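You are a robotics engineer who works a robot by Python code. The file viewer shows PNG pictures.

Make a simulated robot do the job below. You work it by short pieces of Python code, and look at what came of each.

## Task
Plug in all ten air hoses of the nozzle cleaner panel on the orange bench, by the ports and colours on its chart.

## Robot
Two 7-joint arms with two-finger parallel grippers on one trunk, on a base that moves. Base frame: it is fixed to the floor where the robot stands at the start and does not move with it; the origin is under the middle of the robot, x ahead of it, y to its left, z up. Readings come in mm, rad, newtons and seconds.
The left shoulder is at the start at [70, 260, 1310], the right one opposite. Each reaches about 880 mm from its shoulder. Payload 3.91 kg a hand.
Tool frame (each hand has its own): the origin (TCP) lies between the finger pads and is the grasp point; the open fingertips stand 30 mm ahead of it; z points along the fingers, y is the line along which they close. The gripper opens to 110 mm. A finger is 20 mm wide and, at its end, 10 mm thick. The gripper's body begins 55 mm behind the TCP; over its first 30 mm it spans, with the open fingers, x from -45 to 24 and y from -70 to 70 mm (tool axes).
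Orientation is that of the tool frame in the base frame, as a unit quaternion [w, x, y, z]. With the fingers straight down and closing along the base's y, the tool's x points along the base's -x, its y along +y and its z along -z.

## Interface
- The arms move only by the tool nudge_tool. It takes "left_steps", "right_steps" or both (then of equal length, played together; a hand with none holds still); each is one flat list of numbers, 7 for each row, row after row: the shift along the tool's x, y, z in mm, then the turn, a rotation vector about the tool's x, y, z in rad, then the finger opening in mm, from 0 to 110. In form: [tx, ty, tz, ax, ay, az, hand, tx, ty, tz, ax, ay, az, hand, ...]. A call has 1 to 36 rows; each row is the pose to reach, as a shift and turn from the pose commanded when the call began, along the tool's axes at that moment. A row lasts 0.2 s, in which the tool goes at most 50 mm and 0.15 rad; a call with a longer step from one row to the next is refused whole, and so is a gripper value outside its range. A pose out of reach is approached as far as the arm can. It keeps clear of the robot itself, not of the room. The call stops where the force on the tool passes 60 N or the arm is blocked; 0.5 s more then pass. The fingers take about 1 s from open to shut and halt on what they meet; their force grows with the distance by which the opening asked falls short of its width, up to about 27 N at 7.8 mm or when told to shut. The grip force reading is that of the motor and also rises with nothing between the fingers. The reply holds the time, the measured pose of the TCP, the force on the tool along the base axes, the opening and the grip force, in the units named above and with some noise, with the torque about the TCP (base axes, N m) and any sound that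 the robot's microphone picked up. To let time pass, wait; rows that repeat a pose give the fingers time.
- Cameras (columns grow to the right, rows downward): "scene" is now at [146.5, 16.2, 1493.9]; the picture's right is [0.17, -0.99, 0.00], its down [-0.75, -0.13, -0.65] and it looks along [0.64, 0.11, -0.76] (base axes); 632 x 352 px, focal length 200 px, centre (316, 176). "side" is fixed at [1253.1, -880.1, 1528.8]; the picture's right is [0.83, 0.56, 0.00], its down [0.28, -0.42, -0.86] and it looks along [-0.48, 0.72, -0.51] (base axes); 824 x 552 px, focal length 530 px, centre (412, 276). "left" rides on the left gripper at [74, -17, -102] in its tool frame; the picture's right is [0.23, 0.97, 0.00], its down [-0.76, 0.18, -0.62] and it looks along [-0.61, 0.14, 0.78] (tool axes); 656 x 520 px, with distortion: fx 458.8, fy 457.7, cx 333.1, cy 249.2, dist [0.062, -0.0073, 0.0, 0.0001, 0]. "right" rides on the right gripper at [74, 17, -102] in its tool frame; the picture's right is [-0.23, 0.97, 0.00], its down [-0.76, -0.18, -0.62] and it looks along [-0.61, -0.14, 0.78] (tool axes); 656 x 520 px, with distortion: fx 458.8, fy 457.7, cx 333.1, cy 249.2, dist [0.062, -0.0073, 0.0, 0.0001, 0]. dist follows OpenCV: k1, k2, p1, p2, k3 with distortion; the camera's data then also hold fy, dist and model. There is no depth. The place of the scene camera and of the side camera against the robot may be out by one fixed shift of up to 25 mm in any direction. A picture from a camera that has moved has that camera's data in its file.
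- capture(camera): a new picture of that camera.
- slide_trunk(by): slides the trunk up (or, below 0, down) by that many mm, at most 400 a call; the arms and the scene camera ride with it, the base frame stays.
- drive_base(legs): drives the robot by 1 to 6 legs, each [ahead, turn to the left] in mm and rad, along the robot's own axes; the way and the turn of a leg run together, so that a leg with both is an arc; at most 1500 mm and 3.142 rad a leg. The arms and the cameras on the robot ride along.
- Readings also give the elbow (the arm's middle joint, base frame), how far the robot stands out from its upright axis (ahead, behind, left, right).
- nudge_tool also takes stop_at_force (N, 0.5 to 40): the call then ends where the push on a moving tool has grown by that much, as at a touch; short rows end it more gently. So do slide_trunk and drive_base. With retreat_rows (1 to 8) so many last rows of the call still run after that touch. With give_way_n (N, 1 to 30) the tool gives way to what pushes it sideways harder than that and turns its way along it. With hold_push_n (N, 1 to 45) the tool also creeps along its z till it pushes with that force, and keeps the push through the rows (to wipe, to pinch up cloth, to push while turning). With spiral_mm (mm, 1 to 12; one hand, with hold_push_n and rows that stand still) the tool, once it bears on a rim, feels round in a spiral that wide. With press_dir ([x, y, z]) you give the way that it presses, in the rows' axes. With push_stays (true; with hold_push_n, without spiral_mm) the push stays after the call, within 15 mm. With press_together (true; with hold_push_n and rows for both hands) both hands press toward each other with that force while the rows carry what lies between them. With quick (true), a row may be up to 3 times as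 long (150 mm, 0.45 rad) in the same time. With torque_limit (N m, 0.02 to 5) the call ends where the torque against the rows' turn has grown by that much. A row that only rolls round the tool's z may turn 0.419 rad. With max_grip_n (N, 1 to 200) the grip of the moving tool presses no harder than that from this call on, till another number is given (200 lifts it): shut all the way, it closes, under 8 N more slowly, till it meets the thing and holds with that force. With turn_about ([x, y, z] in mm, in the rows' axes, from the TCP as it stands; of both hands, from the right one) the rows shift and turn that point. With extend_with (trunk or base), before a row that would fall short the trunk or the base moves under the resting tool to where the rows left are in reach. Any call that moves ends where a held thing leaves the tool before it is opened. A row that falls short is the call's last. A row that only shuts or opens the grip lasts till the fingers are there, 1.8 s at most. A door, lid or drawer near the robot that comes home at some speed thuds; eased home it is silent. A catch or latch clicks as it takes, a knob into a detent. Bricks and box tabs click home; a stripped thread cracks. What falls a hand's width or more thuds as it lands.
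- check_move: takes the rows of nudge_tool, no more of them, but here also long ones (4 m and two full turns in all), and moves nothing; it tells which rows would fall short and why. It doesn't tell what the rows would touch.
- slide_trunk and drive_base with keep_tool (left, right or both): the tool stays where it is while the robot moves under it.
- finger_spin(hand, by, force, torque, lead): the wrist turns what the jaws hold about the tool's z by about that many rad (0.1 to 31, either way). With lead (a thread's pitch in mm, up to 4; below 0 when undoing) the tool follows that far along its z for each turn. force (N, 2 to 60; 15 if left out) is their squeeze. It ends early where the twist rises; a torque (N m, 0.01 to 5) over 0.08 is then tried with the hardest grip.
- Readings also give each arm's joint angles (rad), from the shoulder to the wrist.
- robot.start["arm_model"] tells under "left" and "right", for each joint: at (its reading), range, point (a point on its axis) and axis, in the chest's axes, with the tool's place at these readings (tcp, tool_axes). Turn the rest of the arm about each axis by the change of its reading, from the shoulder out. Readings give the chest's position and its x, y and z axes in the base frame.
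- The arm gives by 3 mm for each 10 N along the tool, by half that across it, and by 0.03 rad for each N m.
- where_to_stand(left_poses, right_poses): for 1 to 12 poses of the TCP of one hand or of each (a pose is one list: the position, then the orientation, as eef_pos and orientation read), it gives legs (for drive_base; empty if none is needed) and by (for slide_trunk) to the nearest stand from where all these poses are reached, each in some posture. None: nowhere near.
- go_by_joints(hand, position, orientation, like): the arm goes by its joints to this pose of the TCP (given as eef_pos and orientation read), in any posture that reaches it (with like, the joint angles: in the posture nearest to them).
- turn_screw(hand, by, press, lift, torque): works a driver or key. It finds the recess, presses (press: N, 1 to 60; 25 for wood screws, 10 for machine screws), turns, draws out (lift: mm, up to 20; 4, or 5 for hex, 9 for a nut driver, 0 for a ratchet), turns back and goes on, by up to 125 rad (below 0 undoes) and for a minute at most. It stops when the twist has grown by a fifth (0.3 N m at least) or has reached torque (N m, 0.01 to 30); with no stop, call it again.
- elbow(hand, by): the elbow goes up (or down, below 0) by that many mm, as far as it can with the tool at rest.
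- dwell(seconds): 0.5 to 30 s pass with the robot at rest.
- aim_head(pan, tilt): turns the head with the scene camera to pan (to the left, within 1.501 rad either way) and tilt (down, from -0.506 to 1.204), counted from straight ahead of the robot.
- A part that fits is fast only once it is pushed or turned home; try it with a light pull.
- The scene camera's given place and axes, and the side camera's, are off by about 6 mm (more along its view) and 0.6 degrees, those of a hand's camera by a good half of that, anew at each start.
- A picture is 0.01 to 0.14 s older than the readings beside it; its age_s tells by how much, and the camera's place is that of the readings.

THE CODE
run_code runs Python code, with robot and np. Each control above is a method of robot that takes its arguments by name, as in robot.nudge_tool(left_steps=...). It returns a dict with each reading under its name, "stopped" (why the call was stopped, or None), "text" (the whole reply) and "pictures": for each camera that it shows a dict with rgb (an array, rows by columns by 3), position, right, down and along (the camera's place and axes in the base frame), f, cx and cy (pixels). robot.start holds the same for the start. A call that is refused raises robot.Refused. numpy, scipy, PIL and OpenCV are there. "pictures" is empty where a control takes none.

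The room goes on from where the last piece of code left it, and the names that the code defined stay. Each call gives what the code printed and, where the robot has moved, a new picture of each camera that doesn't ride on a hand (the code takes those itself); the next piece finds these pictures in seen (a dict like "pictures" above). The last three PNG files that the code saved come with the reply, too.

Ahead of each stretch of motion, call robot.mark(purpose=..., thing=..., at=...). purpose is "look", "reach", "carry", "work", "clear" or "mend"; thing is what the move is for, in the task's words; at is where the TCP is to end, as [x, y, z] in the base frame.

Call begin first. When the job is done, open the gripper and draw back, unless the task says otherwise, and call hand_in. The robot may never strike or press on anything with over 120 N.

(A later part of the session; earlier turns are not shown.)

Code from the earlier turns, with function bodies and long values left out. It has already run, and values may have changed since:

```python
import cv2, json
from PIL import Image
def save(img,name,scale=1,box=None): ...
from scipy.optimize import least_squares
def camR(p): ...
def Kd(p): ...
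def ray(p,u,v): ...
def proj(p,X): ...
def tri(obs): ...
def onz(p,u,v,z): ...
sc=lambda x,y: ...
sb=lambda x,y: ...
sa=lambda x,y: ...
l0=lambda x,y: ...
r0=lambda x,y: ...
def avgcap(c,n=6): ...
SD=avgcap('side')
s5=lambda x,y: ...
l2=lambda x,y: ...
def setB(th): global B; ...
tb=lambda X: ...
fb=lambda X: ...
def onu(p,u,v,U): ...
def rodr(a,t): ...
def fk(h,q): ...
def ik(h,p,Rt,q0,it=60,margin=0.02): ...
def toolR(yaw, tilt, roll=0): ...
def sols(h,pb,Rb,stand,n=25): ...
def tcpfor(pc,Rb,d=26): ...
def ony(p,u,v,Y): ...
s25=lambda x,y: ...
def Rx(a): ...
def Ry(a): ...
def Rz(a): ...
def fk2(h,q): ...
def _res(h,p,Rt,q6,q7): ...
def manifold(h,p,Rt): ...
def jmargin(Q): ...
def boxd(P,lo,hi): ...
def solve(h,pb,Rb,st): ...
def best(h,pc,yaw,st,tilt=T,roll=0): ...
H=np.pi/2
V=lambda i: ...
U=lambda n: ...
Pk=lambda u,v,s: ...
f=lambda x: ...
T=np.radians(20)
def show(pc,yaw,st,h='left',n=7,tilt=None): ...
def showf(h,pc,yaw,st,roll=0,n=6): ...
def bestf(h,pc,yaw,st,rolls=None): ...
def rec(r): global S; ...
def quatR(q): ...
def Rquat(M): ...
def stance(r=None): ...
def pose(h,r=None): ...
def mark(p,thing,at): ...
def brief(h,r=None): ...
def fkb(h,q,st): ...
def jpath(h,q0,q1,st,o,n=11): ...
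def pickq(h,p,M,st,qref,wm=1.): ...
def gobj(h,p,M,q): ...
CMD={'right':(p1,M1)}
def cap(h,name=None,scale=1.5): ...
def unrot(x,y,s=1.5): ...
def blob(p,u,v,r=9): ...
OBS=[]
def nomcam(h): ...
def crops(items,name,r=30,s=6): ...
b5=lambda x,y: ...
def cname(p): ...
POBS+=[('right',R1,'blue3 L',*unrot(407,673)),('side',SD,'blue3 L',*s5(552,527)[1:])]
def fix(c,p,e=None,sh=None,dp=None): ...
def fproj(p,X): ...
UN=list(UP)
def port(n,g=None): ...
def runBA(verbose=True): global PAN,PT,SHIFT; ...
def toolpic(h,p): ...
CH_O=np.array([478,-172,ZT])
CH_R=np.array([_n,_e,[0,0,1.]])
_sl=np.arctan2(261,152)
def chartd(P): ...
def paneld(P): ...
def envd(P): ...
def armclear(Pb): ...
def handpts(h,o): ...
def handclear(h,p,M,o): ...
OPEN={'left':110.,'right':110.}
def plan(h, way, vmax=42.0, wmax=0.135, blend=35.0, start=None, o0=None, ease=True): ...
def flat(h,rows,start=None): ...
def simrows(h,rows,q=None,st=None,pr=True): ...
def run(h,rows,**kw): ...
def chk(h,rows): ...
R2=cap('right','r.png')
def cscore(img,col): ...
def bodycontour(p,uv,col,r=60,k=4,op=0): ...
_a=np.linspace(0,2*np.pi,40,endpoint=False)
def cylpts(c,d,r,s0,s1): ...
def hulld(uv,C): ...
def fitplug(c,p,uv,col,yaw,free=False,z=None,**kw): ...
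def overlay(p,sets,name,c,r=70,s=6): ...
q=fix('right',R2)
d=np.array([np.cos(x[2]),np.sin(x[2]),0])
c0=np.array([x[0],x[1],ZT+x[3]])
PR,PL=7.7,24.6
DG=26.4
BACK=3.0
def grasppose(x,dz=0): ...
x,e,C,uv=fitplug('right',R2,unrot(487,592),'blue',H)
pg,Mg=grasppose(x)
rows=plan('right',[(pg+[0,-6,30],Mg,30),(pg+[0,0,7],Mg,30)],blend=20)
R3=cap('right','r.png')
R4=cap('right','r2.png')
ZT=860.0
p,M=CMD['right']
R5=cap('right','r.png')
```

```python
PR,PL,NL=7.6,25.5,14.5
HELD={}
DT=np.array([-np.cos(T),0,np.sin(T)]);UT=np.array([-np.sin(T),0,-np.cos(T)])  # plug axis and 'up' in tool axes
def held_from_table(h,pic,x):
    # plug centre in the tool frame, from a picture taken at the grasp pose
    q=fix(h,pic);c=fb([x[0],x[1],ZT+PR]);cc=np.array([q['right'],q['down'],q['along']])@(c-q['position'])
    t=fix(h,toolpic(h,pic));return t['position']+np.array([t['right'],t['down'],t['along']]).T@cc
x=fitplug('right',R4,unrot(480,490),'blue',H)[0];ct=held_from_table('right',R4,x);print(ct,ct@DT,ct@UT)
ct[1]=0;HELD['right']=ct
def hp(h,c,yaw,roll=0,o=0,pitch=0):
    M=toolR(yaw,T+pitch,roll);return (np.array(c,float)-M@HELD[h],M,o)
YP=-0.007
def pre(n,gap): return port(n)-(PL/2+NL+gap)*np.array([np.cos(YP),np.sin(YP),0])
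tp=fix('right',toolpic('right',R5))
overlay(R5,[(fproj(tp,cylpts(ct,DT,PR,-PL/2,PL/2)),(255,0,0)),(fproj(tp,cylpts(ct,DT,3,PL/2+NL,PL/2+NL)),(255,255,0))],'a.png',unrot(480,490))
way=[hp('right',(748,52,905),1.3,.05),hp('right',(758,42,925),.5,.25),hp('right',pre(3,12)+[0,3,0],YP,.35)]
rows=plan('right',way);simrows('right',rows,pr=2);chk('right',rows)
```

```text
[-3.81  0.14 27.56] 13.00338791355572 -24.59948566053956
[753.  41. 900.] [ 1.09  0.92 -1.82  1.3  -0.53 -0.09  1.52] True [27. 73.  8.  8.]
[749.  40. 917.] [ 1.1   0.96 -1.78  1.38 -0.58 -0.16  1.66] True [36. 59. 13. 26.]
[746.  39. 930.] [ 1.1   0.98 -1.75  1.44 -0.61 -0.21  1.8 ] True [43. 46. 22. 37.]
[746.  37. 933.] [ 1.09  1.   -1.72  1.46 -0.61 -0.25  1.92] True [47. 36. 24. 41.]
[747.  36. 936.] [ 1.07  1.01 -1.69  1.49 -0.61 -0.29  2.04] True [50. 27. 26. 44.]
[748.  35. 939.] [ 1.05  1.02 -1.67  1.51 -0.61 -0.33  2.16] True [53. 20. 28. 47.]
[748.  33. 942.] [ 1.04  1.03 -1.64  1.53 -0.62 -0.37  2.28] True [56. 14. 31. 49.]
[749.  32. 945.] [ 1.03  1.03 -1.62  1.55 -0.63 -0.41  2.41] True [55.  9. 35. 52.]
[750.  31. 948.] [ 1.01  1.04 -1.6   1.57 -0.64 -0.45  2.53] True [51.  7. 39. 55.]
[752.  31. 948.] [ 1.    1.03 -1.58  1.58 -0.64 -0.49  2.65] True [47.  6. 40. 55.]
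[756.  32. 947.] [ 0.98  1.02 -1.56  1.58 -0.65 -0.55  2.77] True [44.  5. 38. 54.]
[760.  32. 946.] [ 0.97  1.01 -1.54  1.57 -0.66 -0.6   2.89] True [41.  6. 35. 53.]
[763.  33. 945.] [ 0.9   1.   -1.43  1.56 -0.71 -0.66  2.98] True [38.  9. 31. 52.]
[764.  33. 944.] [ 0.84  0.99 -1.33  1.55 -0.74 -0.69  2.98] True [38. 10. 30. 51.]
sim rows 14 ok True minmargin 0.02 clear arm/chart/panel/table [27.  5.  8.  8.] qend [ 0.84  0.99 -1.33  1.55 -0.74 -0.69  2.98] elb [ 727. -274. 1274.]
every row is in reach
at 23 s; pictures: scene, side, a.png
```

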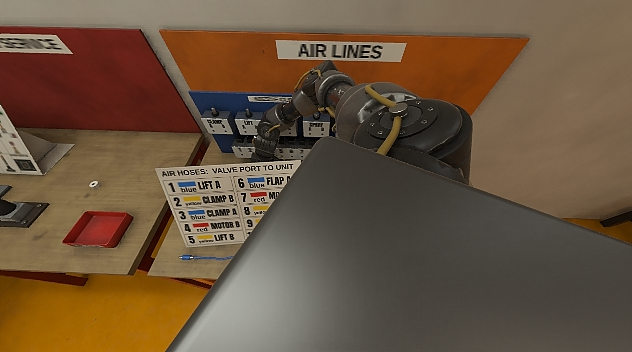

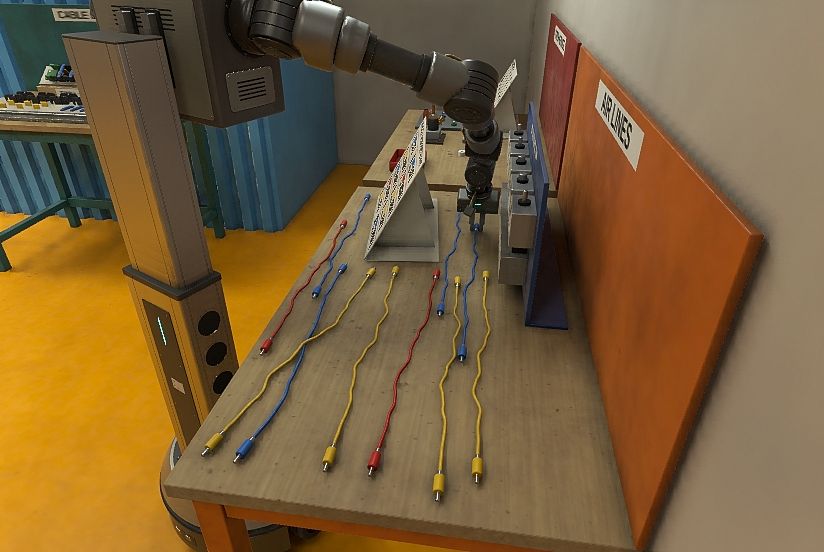

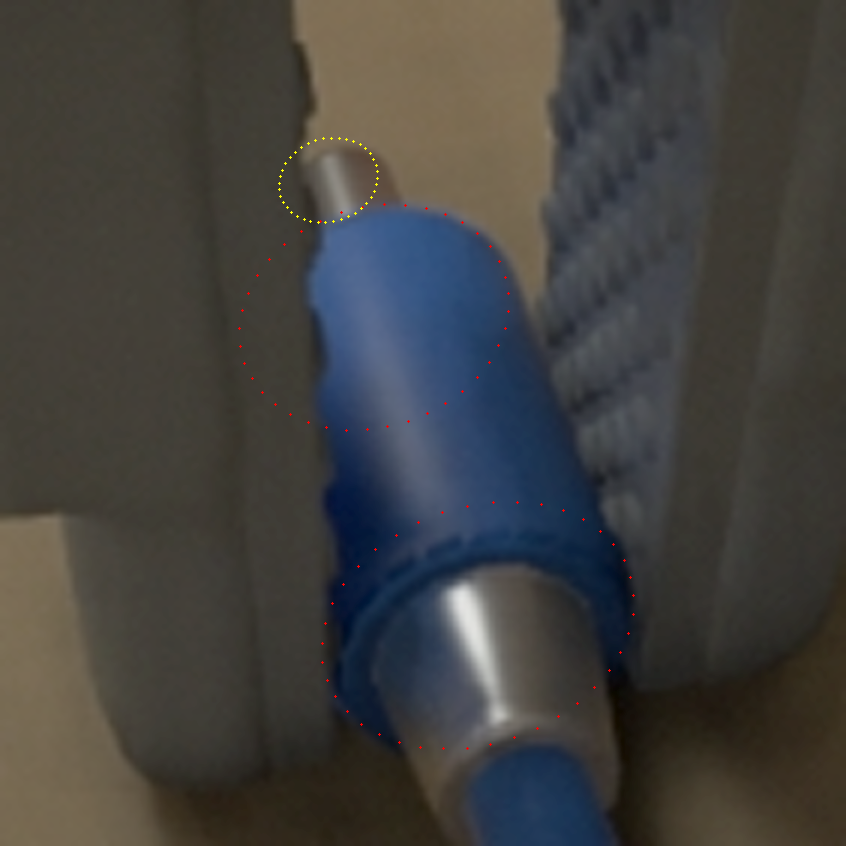

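```python
q=fix('side',SD)
def onv(q,u,v,V_):
    o,r=ray(q,u,v);o=tb(o);r=tb(r);return o+r*(V_-o[1])/r[1]
f1=tb(onz(q,*s5(420,735)[1:],864));f2=tb(onz(q,*s5(418,543)[1:],864));f2b=tb(onz(fix('right',R2),*unrot(116,456),864))
print((f1-CH_O)@CH_R.T,(onv(q,*s5(325,397)[1:],f1[1]-7)-CH_O)@CH_R.T,(f2-CH_O)@CH_R.T,(f2b-CH_O)@CH_R.T,(tb(onz(q,*s5(445,808)[1:],862))-CH_O)@CH_R.T)
def chartd(P):
    Y=(P-CH_O)@CH_R.T
    a=Y[...,0]*np.cos(_sl)+Y[...,2]*np.sin(_sl);b=-Y[...,0]*np.sin(_sl)+Y[...,2]*np.cos(_sl)
    d1=boxd(np.stack([a,Y[...,1],b],-1),[0,0,-3],[303,420,3]);d2=boxd(Y,[0,0,-5],[190,420,5])
    e=np.maximum(np.maximum(b,((Y[...,0]-172)*170+Y[...,2]*70)/184),0);dy=np.minimum(np.abs(Y[...,1]-65),np.abs(Y[...,1]-345))
    d3=np.hypot(e,np.maximum(dy-8,0))
    return np.minimum(np.minimum(d1,d2),d3)
simrows('right',rows)
mark('carry','blue air hose to valve port 3',rows[-1][0])
run('right',rows)
R6=cap('right','r.png')
```

```text
[179.21  72.23   2.5 ] [127.67  71.32 192.27] [180.25 328.4    2.5 ] [184.71 331.92   2.5 ] [191.35  -4.06   0.5 ]
sim rows 14 ok True minmargin 0.02 clear arm/chart/panel/table [27. 42.  8.  8.] qend [ 0.84  0.99 -1.33  1.55 -0.74 -0.69  2.98] elb [ 727. -274. 1274.]
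right t 25.8 stop None p [763.5  32.5 945.3] F [-0.2 -1.6  0.2] open 13.9 grip 26.8 q [ 0.88  0.99 -1.39  1.56 -0.72 -0.69  3.01] elb [ 730. -274. 1281.] st [ 114.9  -258.61    1.13 1424.6 ]
{"right joints allow a turn about the tool's z of": [0.0, -6.283]}
at 26 s; pictures: scene, side, r.png
```

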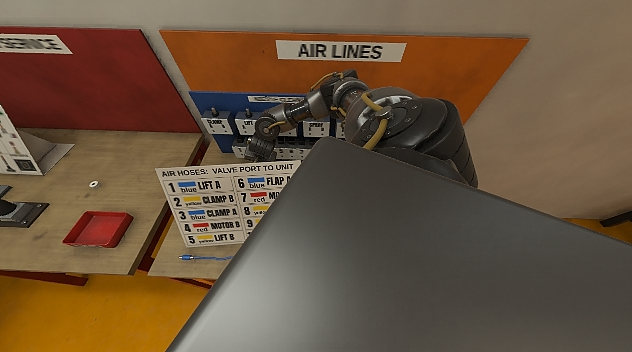

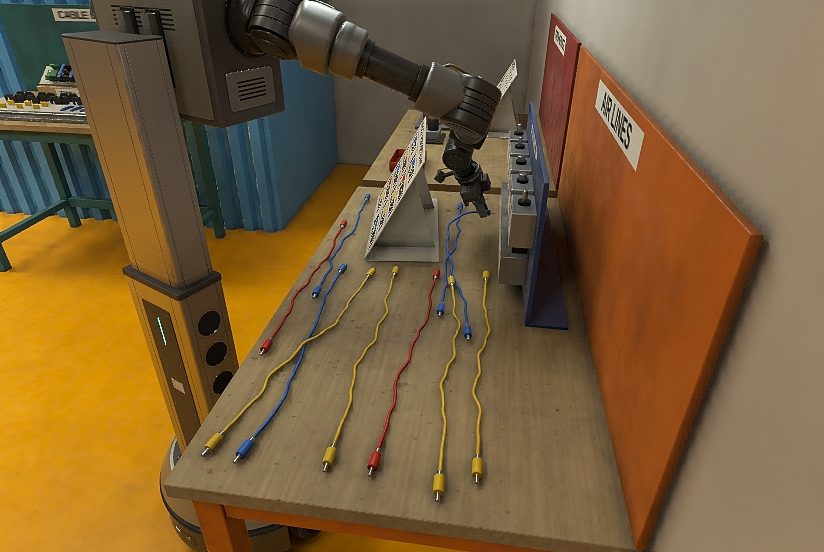

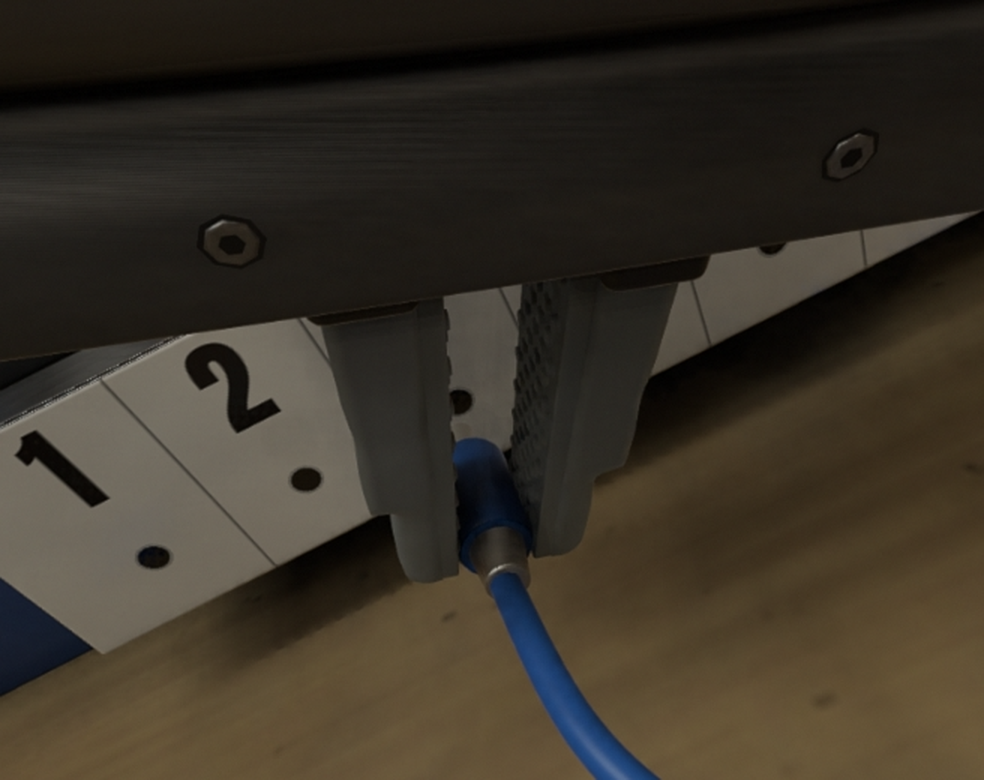

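```python
for n,(x,y) in {1:(154,557),2:(306,480)}.items(): OBS.append(('right',R6,n,*blob(R6,*unrot(x,y),r=20)))
OBS.append(('right',R3,3,*blob(R3,*unrot(851,275),r=28)))
print(tb(onz(fix('right',R6),*unrot(306,480),921)))
runBA()
def holering(n,r=3.5): 
    return cylpts(port(n),np.array([np.cos(YP),np.sin(YP),0]),r,0,0)[:40]
q=fix('right',R6)
overlay(R6,[(fproj(tp,cylpts(ct,DT,PR,-PL/2,PL/2)),(255,0,0)),(fproj(tp,cylpts(ct,DT,3,PL/2+NL,PL/2+NL)),(255,255,0))]+[(fproj(q,fb(holering(n))),(0,255,0)) for n in (1,2,3,4,5)],'a.png',unrot(420,470),r=110,s=5)
save(seen['side']['rgb'],'b.png',5,(400,150,560,370))
```

```text
[819.15  83.76 921.  ]
rms [np.float64(1.15), np.float64(0.34), np.float64(0.56)]
{'left': array([ 1.76, -2.48, -0.22,  1.76, -4.31,  0.72]), 'right': array([ 0.25,  1.03,  9.12,  3.02, -0.92,  3.51]), 'scene': array([-0.34,  2.42,  9.55,  0.65, -4.84,  8.88]), 'side': array([ 2.59, -1.82, -0.39,  3.61, -2.23,  0.17])} [12.04  3.73 -8.42]
PAN [  -5.47  816.07  125.84   43.71  922.26  826.21  203.42  125.32   47.75 1046.23  869.28]
sd  [2.05 0.64 0.69 0.11 0.74 0.71 0.92 0.35 0.24 0.77 2.12]
at 26 s; pictures: a.png, b.png
```

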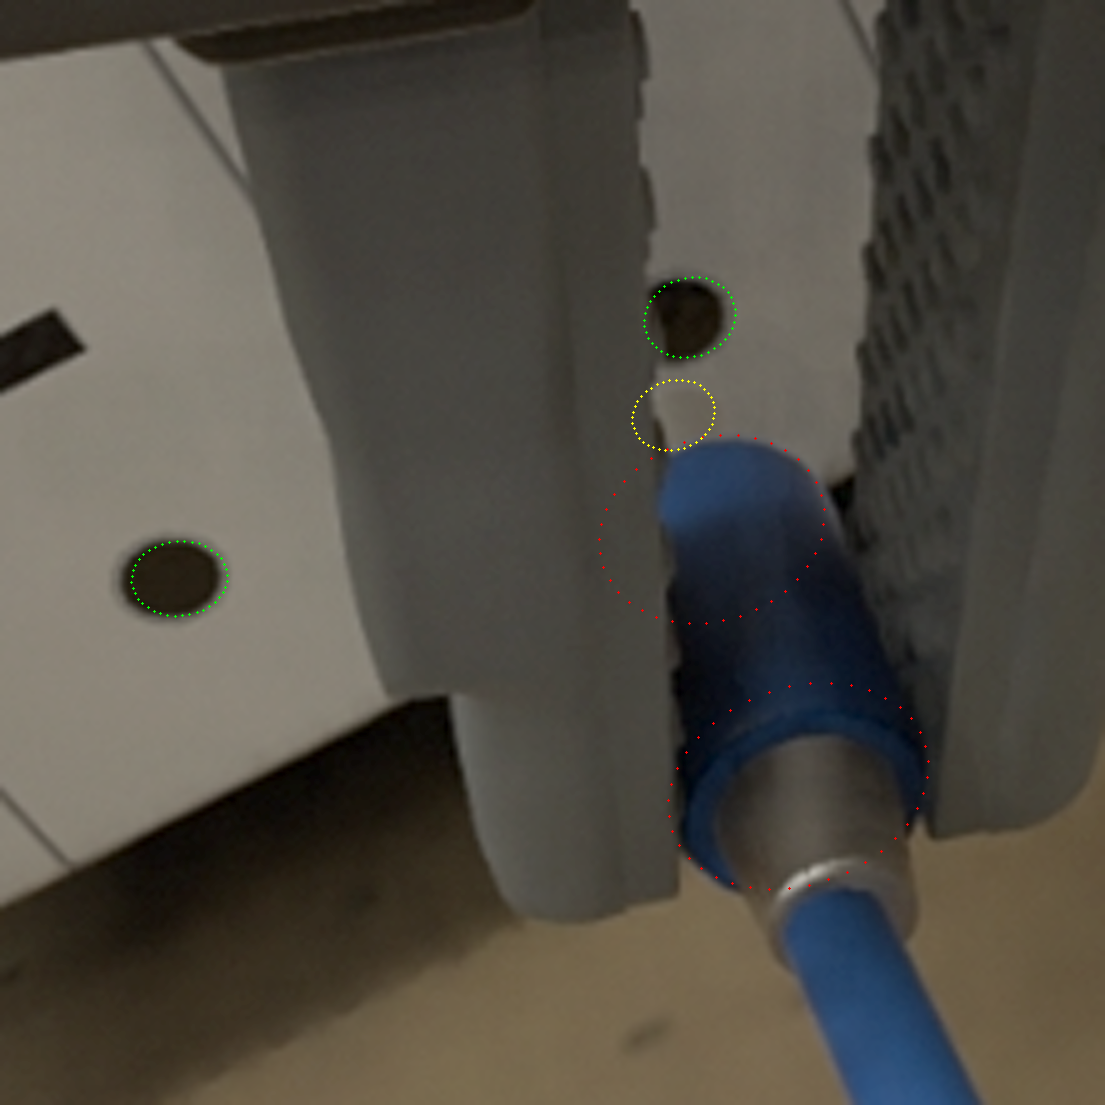

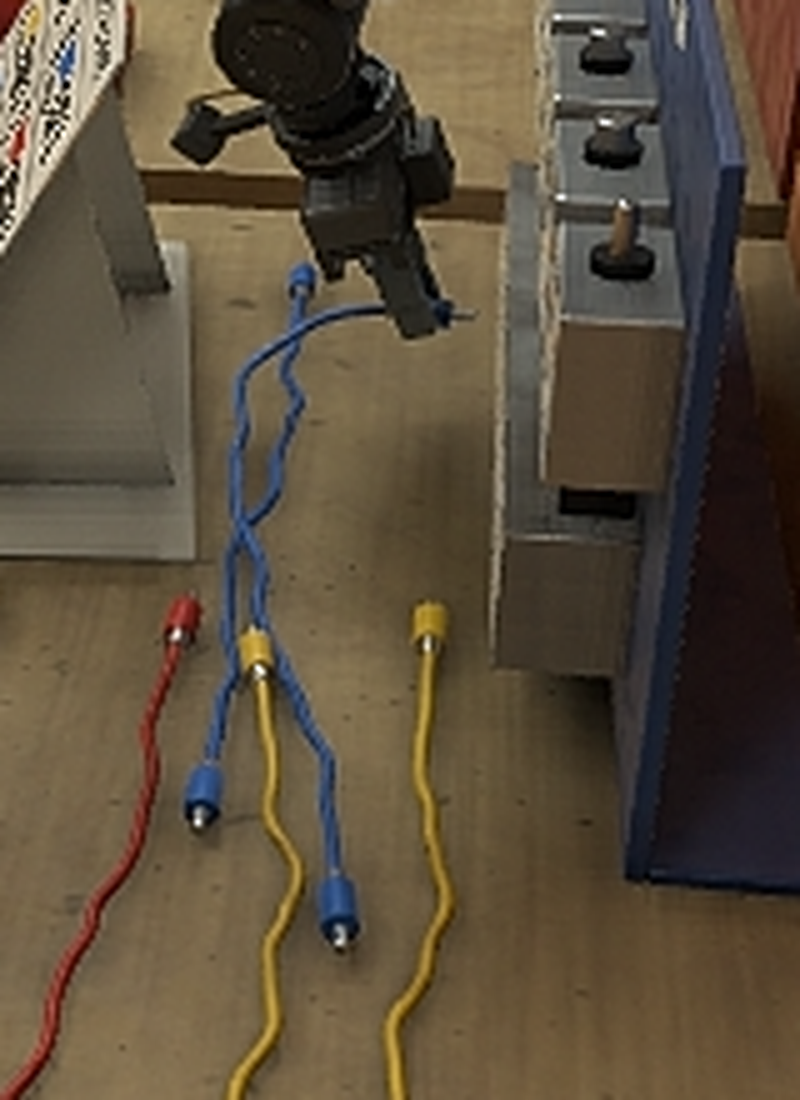

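```python
AX=np.array([np.cos(YP),np.sin(YP),0])
def toolpose_from_pic(h,pic):
    pos,Rc=nomcam(h);M=camR(pic).T@Rc;return tb(pic['position']-M@pos),B@M
def locate(h,pic,obs):
    # shift of the panel as this picture sees it (reading noise included)
    q=fix(h,pic);X=np.array([port(n) for n in obs]);uv=np.array(list(obs.values()))
    s=least_squares(lambda d:np.r_[(fproj(q,fb(X+d))-uv).ravel()/.3,d/[.8,1.2,.9]],np.zeros(3));return s.x,s.fun[:-3]*.3
def plugerr(h,pic,n,obs):
    d,res=locate(h,pic,obs) if obs else (np.zeros(3),0);p,M=toolpose_from_pic(h,pic)
    tip=p+M@(HELD[h]+(PL/2+NL)*DT);e=port(n)+d-tip;print('shift',d,'res',res,'tip->hole',e,'axis',(M@DT).round(3).tolist());return e
HELD['right']=ct+[0,-.4,0]
e=plugerr('right',R6,3,{o[2]:o[3:5] for o in OBS if o[1] is R6})
p,M=CMD['right'];face=p+e   # commanded TCP with the tip at the face
mark('work','plug blue air hose into valve port 3',face+NL*AX)
rows=[(face+AX*s,M,0) for s in (-6,-3,-1.5,0,1.5,3,5,7,9,11,12.5,14,15,16)]
r=run('right',rows,stop_at_force=6);print((pose('right')[0]-face),r['right_ft_torque'])
R7=cap('right','r.png')
```

```text
shift [ 0.69  0.77 -0.04] res [ 0.13 -0.08 -0.15  0.08] tip->hole [11.42 -2.71  0.22] axis [1.0, -0.009, 0.003]
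right t 29.3 stop stopped in row 13 (right hand): the force on the tool changed by as much as was asked; the commanded pose now lies on the row's line, as far along as the tool got p [785.6  30.9 945.2] F [ 0.4  0.9 -1.1] open 13.9 grip 27.4 q [ 0.73  0.98 -1.13  1.5  -0.76 -0.68  2.86] elb [ 722. -284. 1260.] st [ 114.9  -258.39    1.13 1424.5 ]
{"right joints allow a turn about the tool's z of": [4.887, -6.283], 'stopped in row 13 (right hand)': "the force on the tool changed by as much as was asked; the commanded pose now lies on the row's line, as far along as the tool got"}
[9.8  0.59 0.61] [-0.05, 0.0, 0.08]
at 29 s; pictures: scene, side, r.png
```

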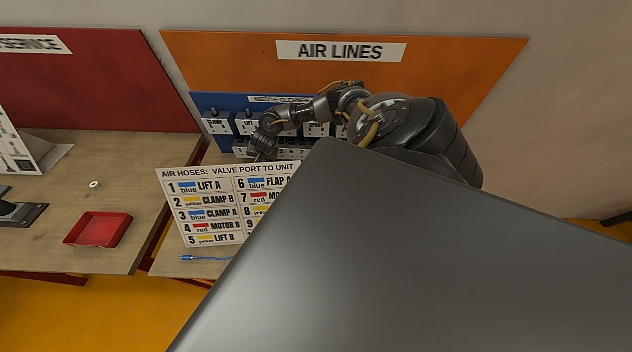

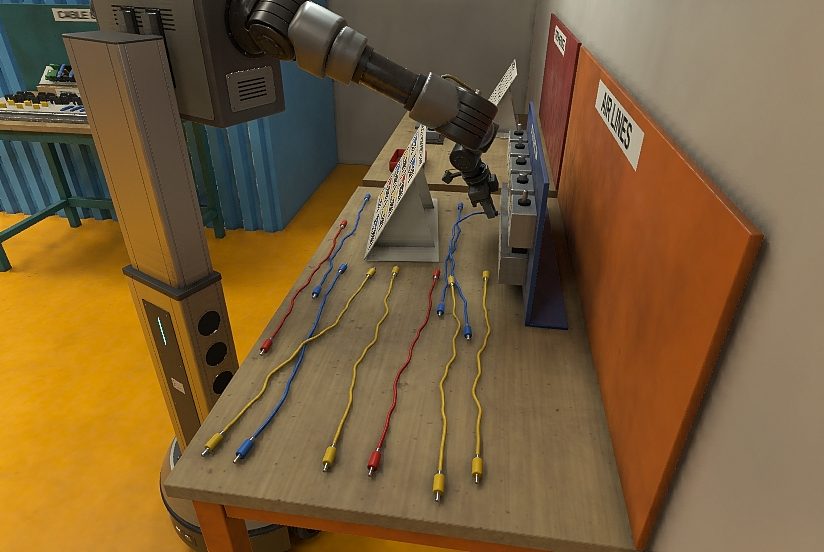

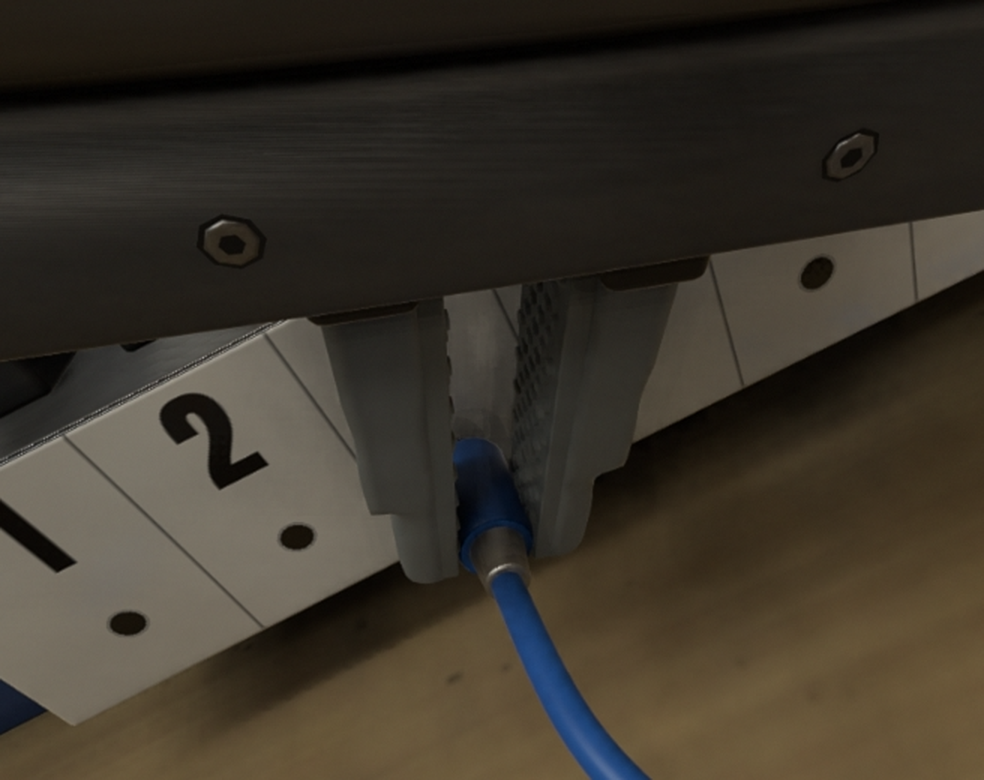

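```python
p,M=CMD['right']
rows=[(p+AX*s,M,0) for s in (1.5,3,4,5,6,7,8,9,10,11)]
r=run('right',rows,stop_at_force=20);print((pose('right')[0]-face),r['right_ft_torque']);print(r['text'])
R8=cap('right','r.png')
```

```text
right t 31.9 stop None p [789.   31.  944.9] F [-9.2 -0.8  0.2] open 13.9 grip 26.8 q [ 0.74  0.98 -1.13  1.47 -0.76 -0.65  2.84] elb [ 720. -287. 1260.] st [ 112.99 -257.27    1.13 1423.8 ]
{"right joints allow a turn about the tool's z of": [4.887, -6.283], 'heard': 'snap'}
[13.24  0.62  0.31] [-0.1, 0.15, 0.08]
time: 31.9
left_eef_pos: [-26.6, 401.0, 1452.8]
left_orientation: [0.001, -0.706, 0.709, 0.0]
left_wrist_force: [0.1, -0.2, 0.0]
left_ft_torque: [0.0, 0.02, 0.01]
left_opening: 109.8
left_grip_force: 0.0
left_joint angles: [2.381, 0.206, -2.327, 1.178, -1.459, 0.918, 2.279]
left_elbow: [-100.7, 162.7, 1680.4]
right_eef_pos: [700.1, 365.2, 944.9]
right_orientation: [0.127, -0.18, 0.954, 0.202]
right_wrist_force: [-8.0, -4.7, 0.2]
right_ft_torque: [-0.1, 0.15, 0.08]
right_opening: 13.9
right_grip_force: 26.8
right_joint angles: [0.737, 0.983, -1.127, 1.468, -0.763, -0.653, 2.843]
right_elbow: [774.0, 48.5, 1260.5]
right joints allow a turn about the tool's z of: [4.887, -6.283]
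trunk travel left (down, up): [-934.0, 6.0]
robot x, y, heading: [212.0, -183.2, 1.567]
stands out: [638.0, 284.0, 400.0, 634.0]
chest position: [212.1, -184.3, 1423.8]
chest axes: [[0.0031, 1.0, 0.0006], [-1.0, 0.0031, -0.0009], [-0.0009, -0.0006, 1.0]]
head pan, tilt: [-1.1, 0.951]
heard: snap
at 32 s; pictures: scene, side, r.png
```

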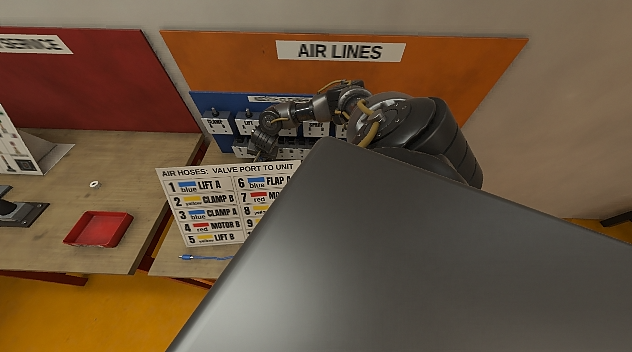

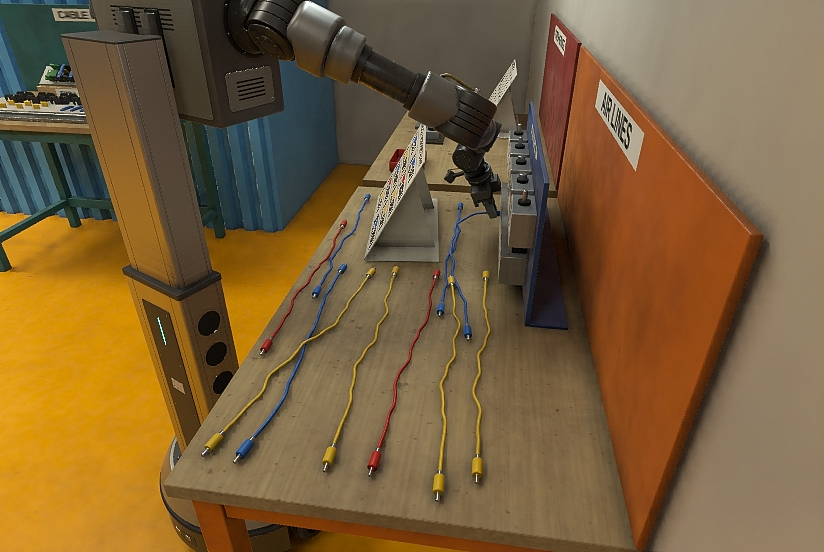

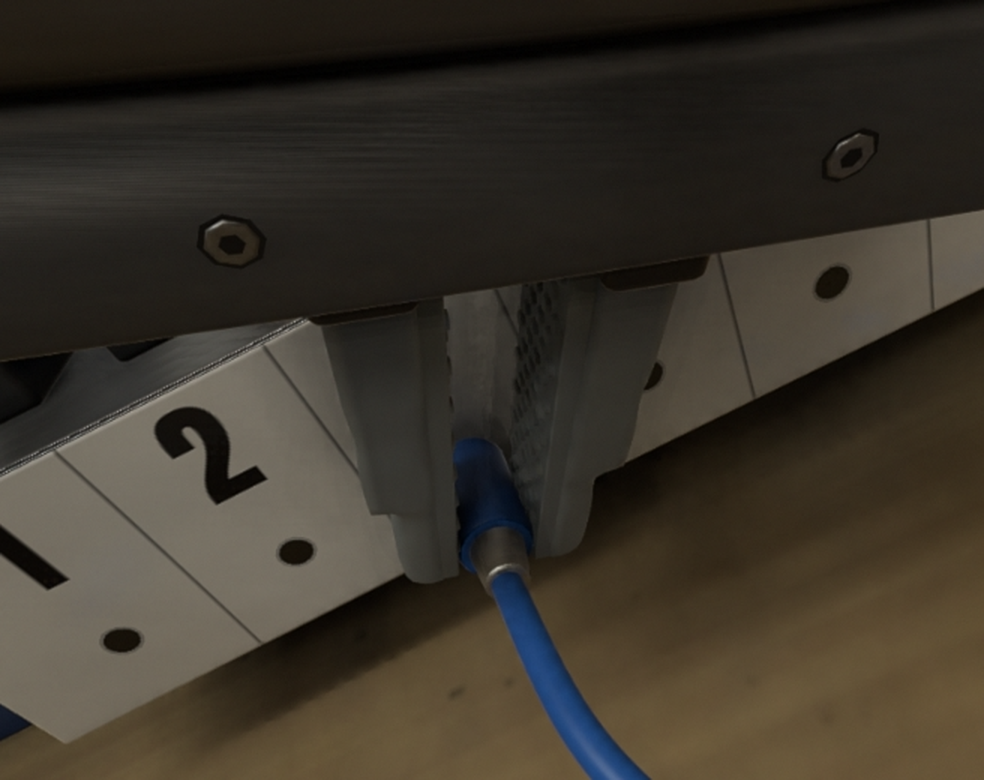

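```python
def run(h,rows,**kw):
    r=rec(robot.nudge_tool(**{h+'_steps':flat(h,rows)},**kw));OPEN[h]=rows[-1][2]
    p,M=pose(h);F=np.linalg.norm(r[h+'_wrist_force'])
    if r['stopped'] or kw.get('hold_push_n') or np.linalg.norm(p-rows[-1][0])>4+F: CMD[h]=(p,M);print('(resync)')
    else: CMD[h]=rows[-1][:2]
    brief(h);ex={k:v for k,v in r.items() if not k.startswith(('left_','right_','stopped','right joints','left joints')) and k not in robot.start}
    if ex:print(ex)
    return r
seat=pose('right')[0];CMD['right']=rows[-1][:2];p,M=CMD['right'];print(p-seat)
base=p-AX*((p-seat)@AX)
r=run('right',[(base+AX*s,M,0) for s in (2,-2,-4,-4)]);print(pose('right')[0]-seat)
```

```text
[ 7.56 -0.11  0.3 ]
right t 32.9 stop None p [789.1  30.5 944.8] F [ 8.1  1.  -1.4] open 13.9 grip 26.7 q [ 0.73  0.98 -1.13  1.49 -0.76 -0.69  2.86] elb [ 723. -288. 1257.] st [ 117.59 -256.9     1.13 1424.1 ]
[ 0.1  -0.49 -0.1 ]
at 33 s; pictures: scene, side
```

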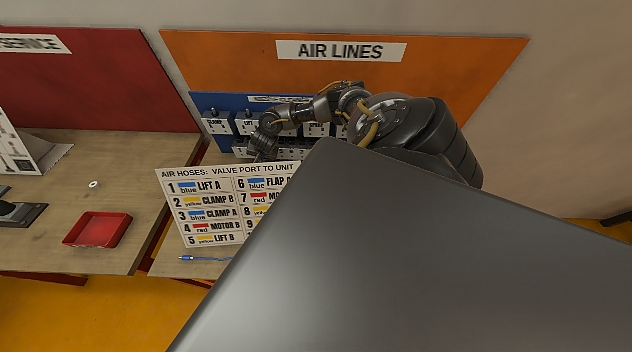

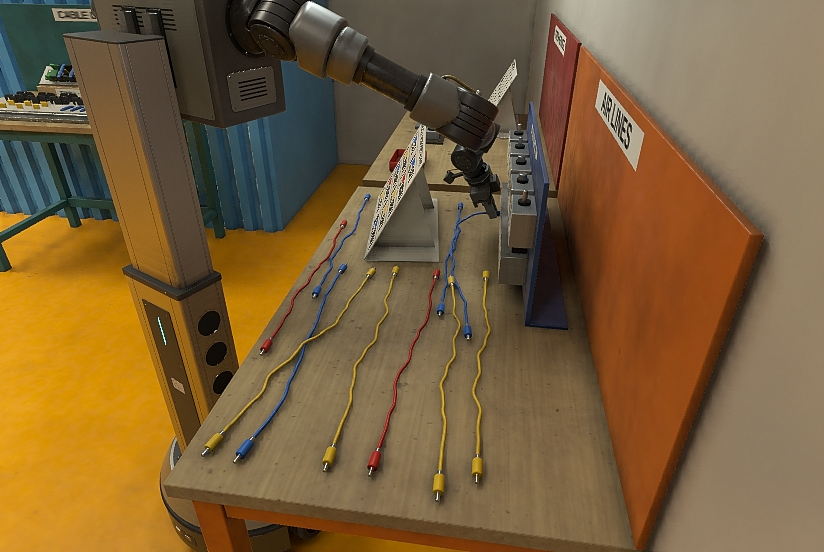

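```python
OG=29.
def pregrasp(u,v,yaw,back=38,up=66):
    p,M=grasppose((u,v,yaw));return (p+[0,0,up]-back*np.array([np.cos(yaw),np.sin(yaw),0]),M,OG)
DG=25.0;BACK=3.5
def release_rows(h,relax):
    p,M=CMD[h];p=p+AX*relax
    return [(p,M,0),(p,M,27)],(p,M)
rel,s0=release_rows('right',5)
up=s0[0]-s0[1][:,2]*32
way=[(up,s0[1],28),(tcpfor((755,90,965),toolR(.7,T,.15)),toolR(.7,T,.15),OG),pregrasp(700,198,H)]
rows=rel+plan('right',way,start=s0,o0=27,blend=25)
simrows('right',rows,pr=2);chk('right',rows)
pg,Mg=grasppose((700,198,H));simrows('right',[(pg,Mg,OG)],q=simrows('right',rows,pr=0)[-1][0])
```

```text
[790.  31. 945.] [ 0.73  0.98 -1.13  1.49 -0.75 -0.68  2.85] True [45. 67.  4. 52.]
[790.  31. 945.] [ 0.73  0.98 -1.13  1.49 -0.75 -0.68  2.85] True [45. 67.  4. 47.]
[783.  25. 963.] [ 0.74  1.02 -1.11  1.57 -0.82 -0.7   2.91] True [55. 59. 11. 65.]
[774.  31. 976.] [ 0.77  1.02 -1.12  1.6  -0.87 -0.68  2.84] True [54. 55. 18. 79.]
[769.  42. 979.] [ 0.81  1.   -1.14  1.58 -0.89 -0.64  2.72] True [57. 52. 22. 82.]
[764.  53. 982.] [ 0.85  0.99 -1.16  1.56 -0.92 -0.6   2.61] True [61. 49. 25. 85.]
[759.  64. 985.] [ 0.88  0.96 -1.17  1.53 -0.95 -0.56  2.5 ] True [64. 48. 29. 89.]
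[754.  75. 987.] [ 0.92  0.94 -1.2   1.49 -0.98 -0.52  2.38] True [68. 47. 33. 92.]
[748.  85. 987.] [ 0.95  0.91 -1.22  1.46 -0.99 -0.49  2.26] True [69. 49. 34. 92.]
[740.  95. 982.] [ 0.96  0.89 -1.24  1.44 -0.96 -0.46  2.13] True [65. 52. 38. 88.]
[732. 105. 978.] [ 0.98  0.87 -1.27  1.41 -0.94 -0.43  2.  ] True [62. 57. 42. 84.]
[725. 115. 973.] [ 0.99  0.84 -1.3   1.38 -0.93 -0.39  1.87] True [60. 63. 48. 80.]
[717. 125. 968.] [ 1.01  0.81 -1.33  1.34 -0.92 -0.36  1.74] True [57. 61. 54. 75.]
[710. 135. 963.] [ 1.03  0.78 -1.36  1.3  -0.91 -0.32  1.61] True [55. 59. 61. 71.]
[702. 145. 959.] [ 1.05  0.75 -1.39  1.25 -0.9  -0.28  1.49] True [53. 57. 69. 67.]
[700. 148. 957.] [ 1.06  0.73 -1.4   1.23 -0.9  -0.26  1.45] True [52. 56. 70. 65.]
sim rows 16 ok True minmargin 0.09 clear arm/chart/panel/table [45. 47.  4. 47.] qend [ 1.06  0.73 -1.4   1.23 -0.9  -0.26  1.45] elb [ 705. -166. 1281.]
every row is in reach
sim rows 1 ok True minmargin 0.69 clear arm/chart/panel/table [45. 48. 62. -1.] qend [ 1.02  0.52 -1.45  0.82 -0.77 -0.13  1.28] elb [ 655. -110. 1247.]
at 33 s; pictures: scene, side
```

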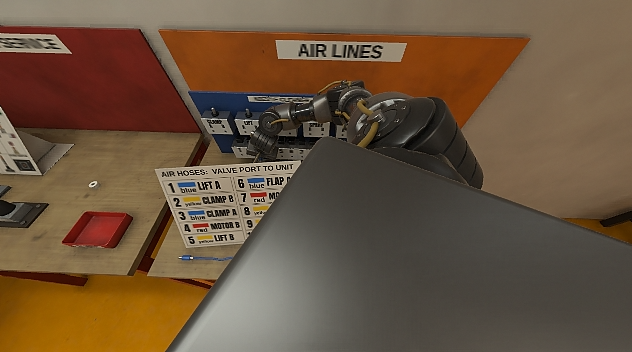

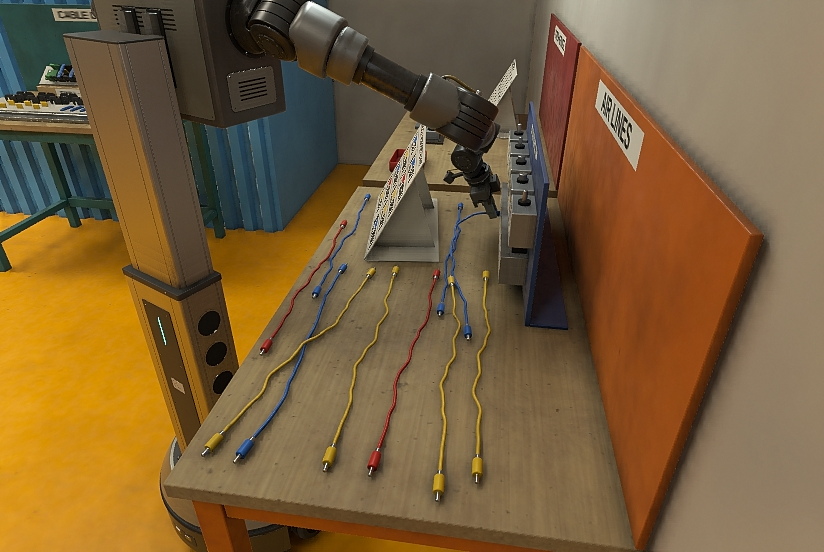

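```python
DG=25.7
def release(h,relax,thing,dist=32):
    p,M=CMD[h];p=p+AX*relax
    rows=[(p,M,0),(p,M,26),(p-M[:,2]*dist*.45,M,26),(p-M[:,2]*dist,M,27)]
    mark('clear',thing,rows[-1][0]);return run(h,rows)
def go(h,way,purpose,thing,at=None,minclear=5,**kw):
    rows=plan(h,way,**kw);o=simrows(h,rows)
    assert all(x[1] for x in o),'IK fails'
    assert min(min(x[2:5]) for x in o)>minclear,'clearance'
    mark(purpose,thing,rows[-1][0] if at is None else at)
    for i in range(0,len(rows),36):
        t=robot.check_move(**{h+'_steps':flat(h,rows[i:i+36])})['text'];assert t.startswith('every row'),t
        r=run(h,rows[i:i+36]);assert not r['stopped']
    return r
release('right',5,'blue air hose in valve port 3')
go('right',[(tcpfor((755,90,965),toolR(.7,T,.15)),toolR(.7,T,.15),OG),pregrasp(700,198,H)],'reach','blue air hose for valve port 1',at=grasppose((700,198,H))[0])
def findplug(h,pic,col,guess,name='a.png',**kw):
    q=fix(h,pic);uv=fproj(q,fb([guess[0],guess[1],ZT+PR]))[0]
    x,e,C,uvs=fitplug(h,pic,uv,col,guess[2],**kw);print('plug',x.round(3),'rms %.2f'%e)
    im=np.ascontiguousarray(cv2.resize(np.clip((pic['rgb']/255.)**.8*255,0,255).astype(np.uint8),None,fx=1.5,fy=1.5,interpolation=cv2.INTER_CUBIC))
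    pg,Mg=grasppose(x);sets=[(uvs,(255,0,255))]
    for s in(-1,1):
        F=pg+np.array([(a,s*b,30) for a in np.linspace(-10,10,9) for b in (OG/2,OG/2+10)])@Mg.T;sets.append((fproj(q,fb(F)),(0,255,0)))
    for P_,colr in sets:
        for u,v in P_: cv2.circle(im,(int((u+.5)*1.5),int((v+.5)*1.5)),1,colr,-1)
    Image.fromarray(im[::-1,::-1]).save(name);return x
pic=cap('right');x=findplug('right',pic,'blue',(700,198,H))
```

```text
right t 34.7 stop None p [778.3  22.  973.1] F [-0.1 -1.1  0.6] open 26.6 grip 0.0 q [ 0.74  1.03 -1.09  1.6  -0.86 -0.71  2.94] elb [ 729. -302. 1273.] st [ 114.65 -257.5     1.13 1424.3 ]
sim rows 14 ok True minmargin 0.12 clear arm/chart/panel/table [52. 47. 17. 66.] qend [ 1.06  0.73 -1.4   1.22 -0.91 -0.26  1.44] elb [ 702. -167. 1281.]
right t 37.9 stop None p [699.1 148.6 958.6] F [-0.1  0.3 -0.3] open 28.8 grip 0.1 q [ 1.07  0.74 -1.41  1.23 -0.9  -0.25  1.45] elb [ 701. -166. 1282.] st [ 115.21 -256.54    1.13 1421.2 ]
plug [700.28 198.54   1.57] rms 0.40
at 38 s; pictures: scene, side, a.png
```

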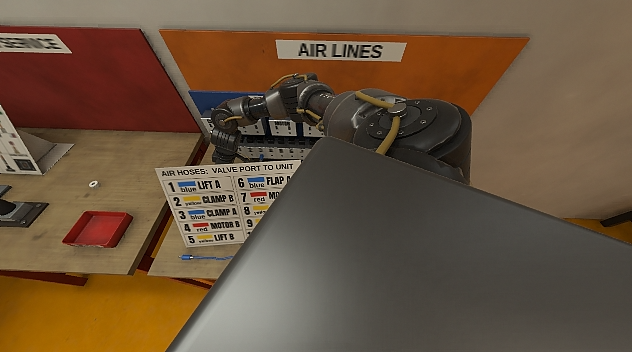

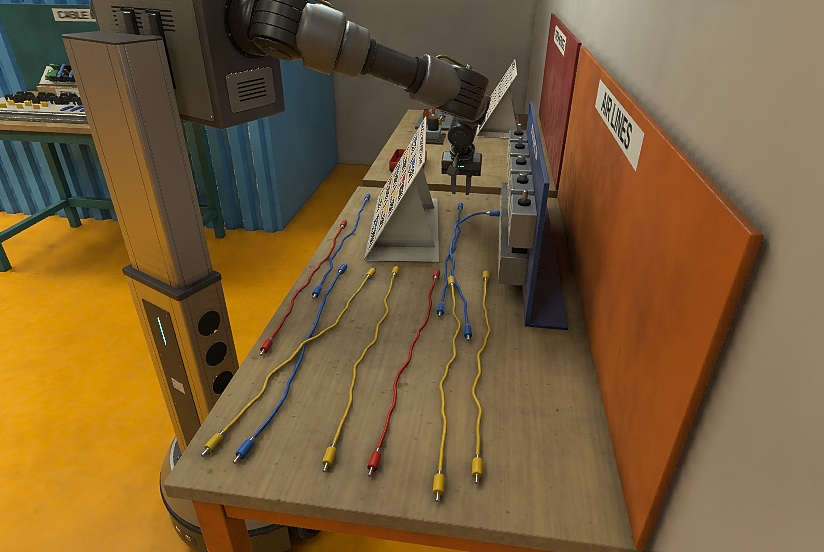

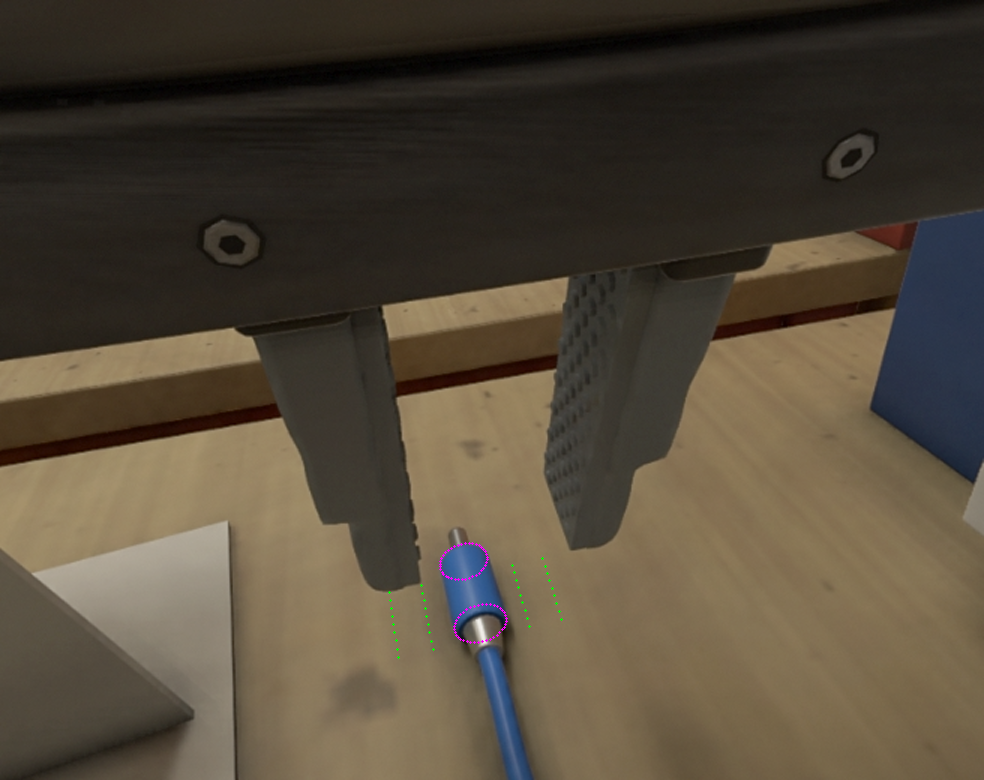

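```python
YOFF={'right':-.4,'left':0.}
def grab(h,x,col,thing,og=None):
    og=og or OG;pg,Mg=grasppose(x);d=np.array([np.cos(x[2]),np.sin(x[2]),0])
    rows=plan(h,[(pg+[0,0,30]-5*d,Mg,og),(pg+[0,0,6],Mg,og)],blend=18)+[(pg+[0,0,1.5],Mg,og),(pg,Mg,og)]
    o=simrows(h,rows);assert all(k[1] for k in o);mark('reach',thing,pg)
    r=run(h,rows);assert not r['stopped']
    if r[h+'_wrist_force'][2]>4: print('TOUCH');return None
    pic=cap(h);q=fix(h,pic);uv=fproj(q,fb([x[0],x[1],ZT+PR]))[0]
    x2,e,C,uvs=fitplug(h,pic,uv,col,x[2]);ct=held_from_table(h,pic,x2);print('plug',x2,'rms %.2f'%e,'in tool',ct,'s %.2f up %.2f'%(ct@DT,ct@UT))
    if e>.9: print('BAD FIT');ct=Mg.T@(np.array([x[0],x[1],ZT+PR])-pg)
    ct[1]=YOFF[h];HELD[h]=ct
    r=run(h,[(pg,Mg,0)]);print('opening',r[h+'_opening']);return pic
def holes(h,pic,ns):
    # find the listed holes near their predicted places
    q=fix(h,pic);out={}
    for n in ns:
        uv=fproj(q,fb(port(n)))[0]
        if not(22<uv[0]<634 and 22<uv[1]<498):continue
        ring=fproj(q,fb(holering(n,6.5)));g=pic['rgb'].mean(2);v=g[np.clip(ring[:,1].round().astype(int),0,519),np.clip(ring[:,0].round().astype(int),0,655)]
        cen=g[int(uv[1])-2:int(uv[1])+3,int(uv[0])-2:int(uv[0])+4].mean()
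        if v.min()<.75*np.median(v) or cen>.6*np.median(v):continue
        b=blob(pic,*uv,r=18)
        if np.hypot(*(b-uv))<7: out[n]=b
    return out
def nbrs(n): return [k for k in range(n-2,n+3) if 1<=k<=10] if isinstance(n,int) else UN[max(0,UN.index(n)-2):UN.index(n)+3]
def view(h,n,name='a.png'):
    pic=cap(h);ob=holes(h,pic,nbrs(n));print('holes',{k:np.round(v,1) for k,v in ob.items()})
    e=plugerr(h,pic,n,ob);q=fix(h,pic);tp=fix(h,toolpic(h,pic));d=locate(h,pic,ob)[0] if ob else np.zeros(3)
    sets=[(fproj(tp,cylpts(HELD[h],DT,PR,-PL/2,PL/2)),(255,0,255)),(fproj(tp,cylpts(HELD[h],DT,3,PL/2+NL,PL/2+NL)),(255,255,0))]+[(fproj(q,fb(holering(k)+d)),(0,255,0)) for k in nbrs(n)]
    w=cv2.resize(np.clip((pic['rgb']/255.)**.75*255,0,255).astype(np.uint8),None,fx=2.5,fy=2.5,interpolation=cv2.INTER_CUBIC)
    for P_,colr in sets:
        for u,v in P_[::2]: cv2.circle(w,(int((u+.5)*2.5),int((v+.5)*2.5)),1,colr,-1)
    Image.fromarray(w[150:950,200:1450][::-1,::-1]).save(name)
    for k,v in ob.items(): OBS.append((h,pic,k,*v))
    return e
pic=grab('right',x,'blue','blue air hose for valve port 1')
way=[hp('right',(712,185,905),1.3,.05),hp('right',(750,140,928),.5,.22),hp('right',pre(1,11)+[0,2,0],YP,.3)]
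go('right',way,'carry','blue air hose to valve port 1')
e=view('right',1)
```

```text
sim rows 5 ok True minmargin 0.59 clear arm/chart/panel/table [45. 49. 62.  0.] qend [ 1.03  0.53 -1.47  0.82 -0.78 -0.13  1.29] elb [ 655. -109. 1247.]
right t 39.4 stop None p [699.4 186.1 891. ] F [ 0.2 -0.2 -0.1] open 28.8 grip 0.0 q [ 1.02  0.52 -1.45  0.81 -0.78 -0.12  1.28] elb [ 651. -109. 1245.] st [ 114.93 -255.97    1.13 1421.2 ]
plug [701.08 199.32   1.56] rms 0.40 in tool [-3.6  -0.06 27.11] s 12.66 up -24.25
right t 40.1 stop None p [699.6 186.2 890.9] F [ 0.  -0.7 -0.4] open 13.4 grip 27.0 q [ 1.02  0.52 -1.45  0.8  -0.78 -0.12  1.28] elb [ 653. -109. 1247.] st [ 115.26 -256.45    1.13 1421.2 ]
opening 13.4
sim rows 14 ok True minmargin 0.25 clear arm/chart/panel/table [50. 54. 28.  9.] qend [ 0.81  0.72 -0.99  1.22 -0.92 -0.78  2.76] elb [ 687. -196. 1227.]
right t 43.3 stop None p [767.1 121.1 944.6] F [-0.6  0.4 -0.2] open 13.4 grip 26.7 q [ 0.81  0.71 -0.97  1.21 -0.91 -0.79  2.74] elb [ 684. -198. 1226.] st [ 114.32 -256.56    1.13 1424.8 ]
holes {}
shift [0. 0. 0.] res 0 tip->hole [10.77 -0.9  -0.09] axis [1.0, -0.011, 0.001]
at 43 s; pictures: scene, side, a.png
```

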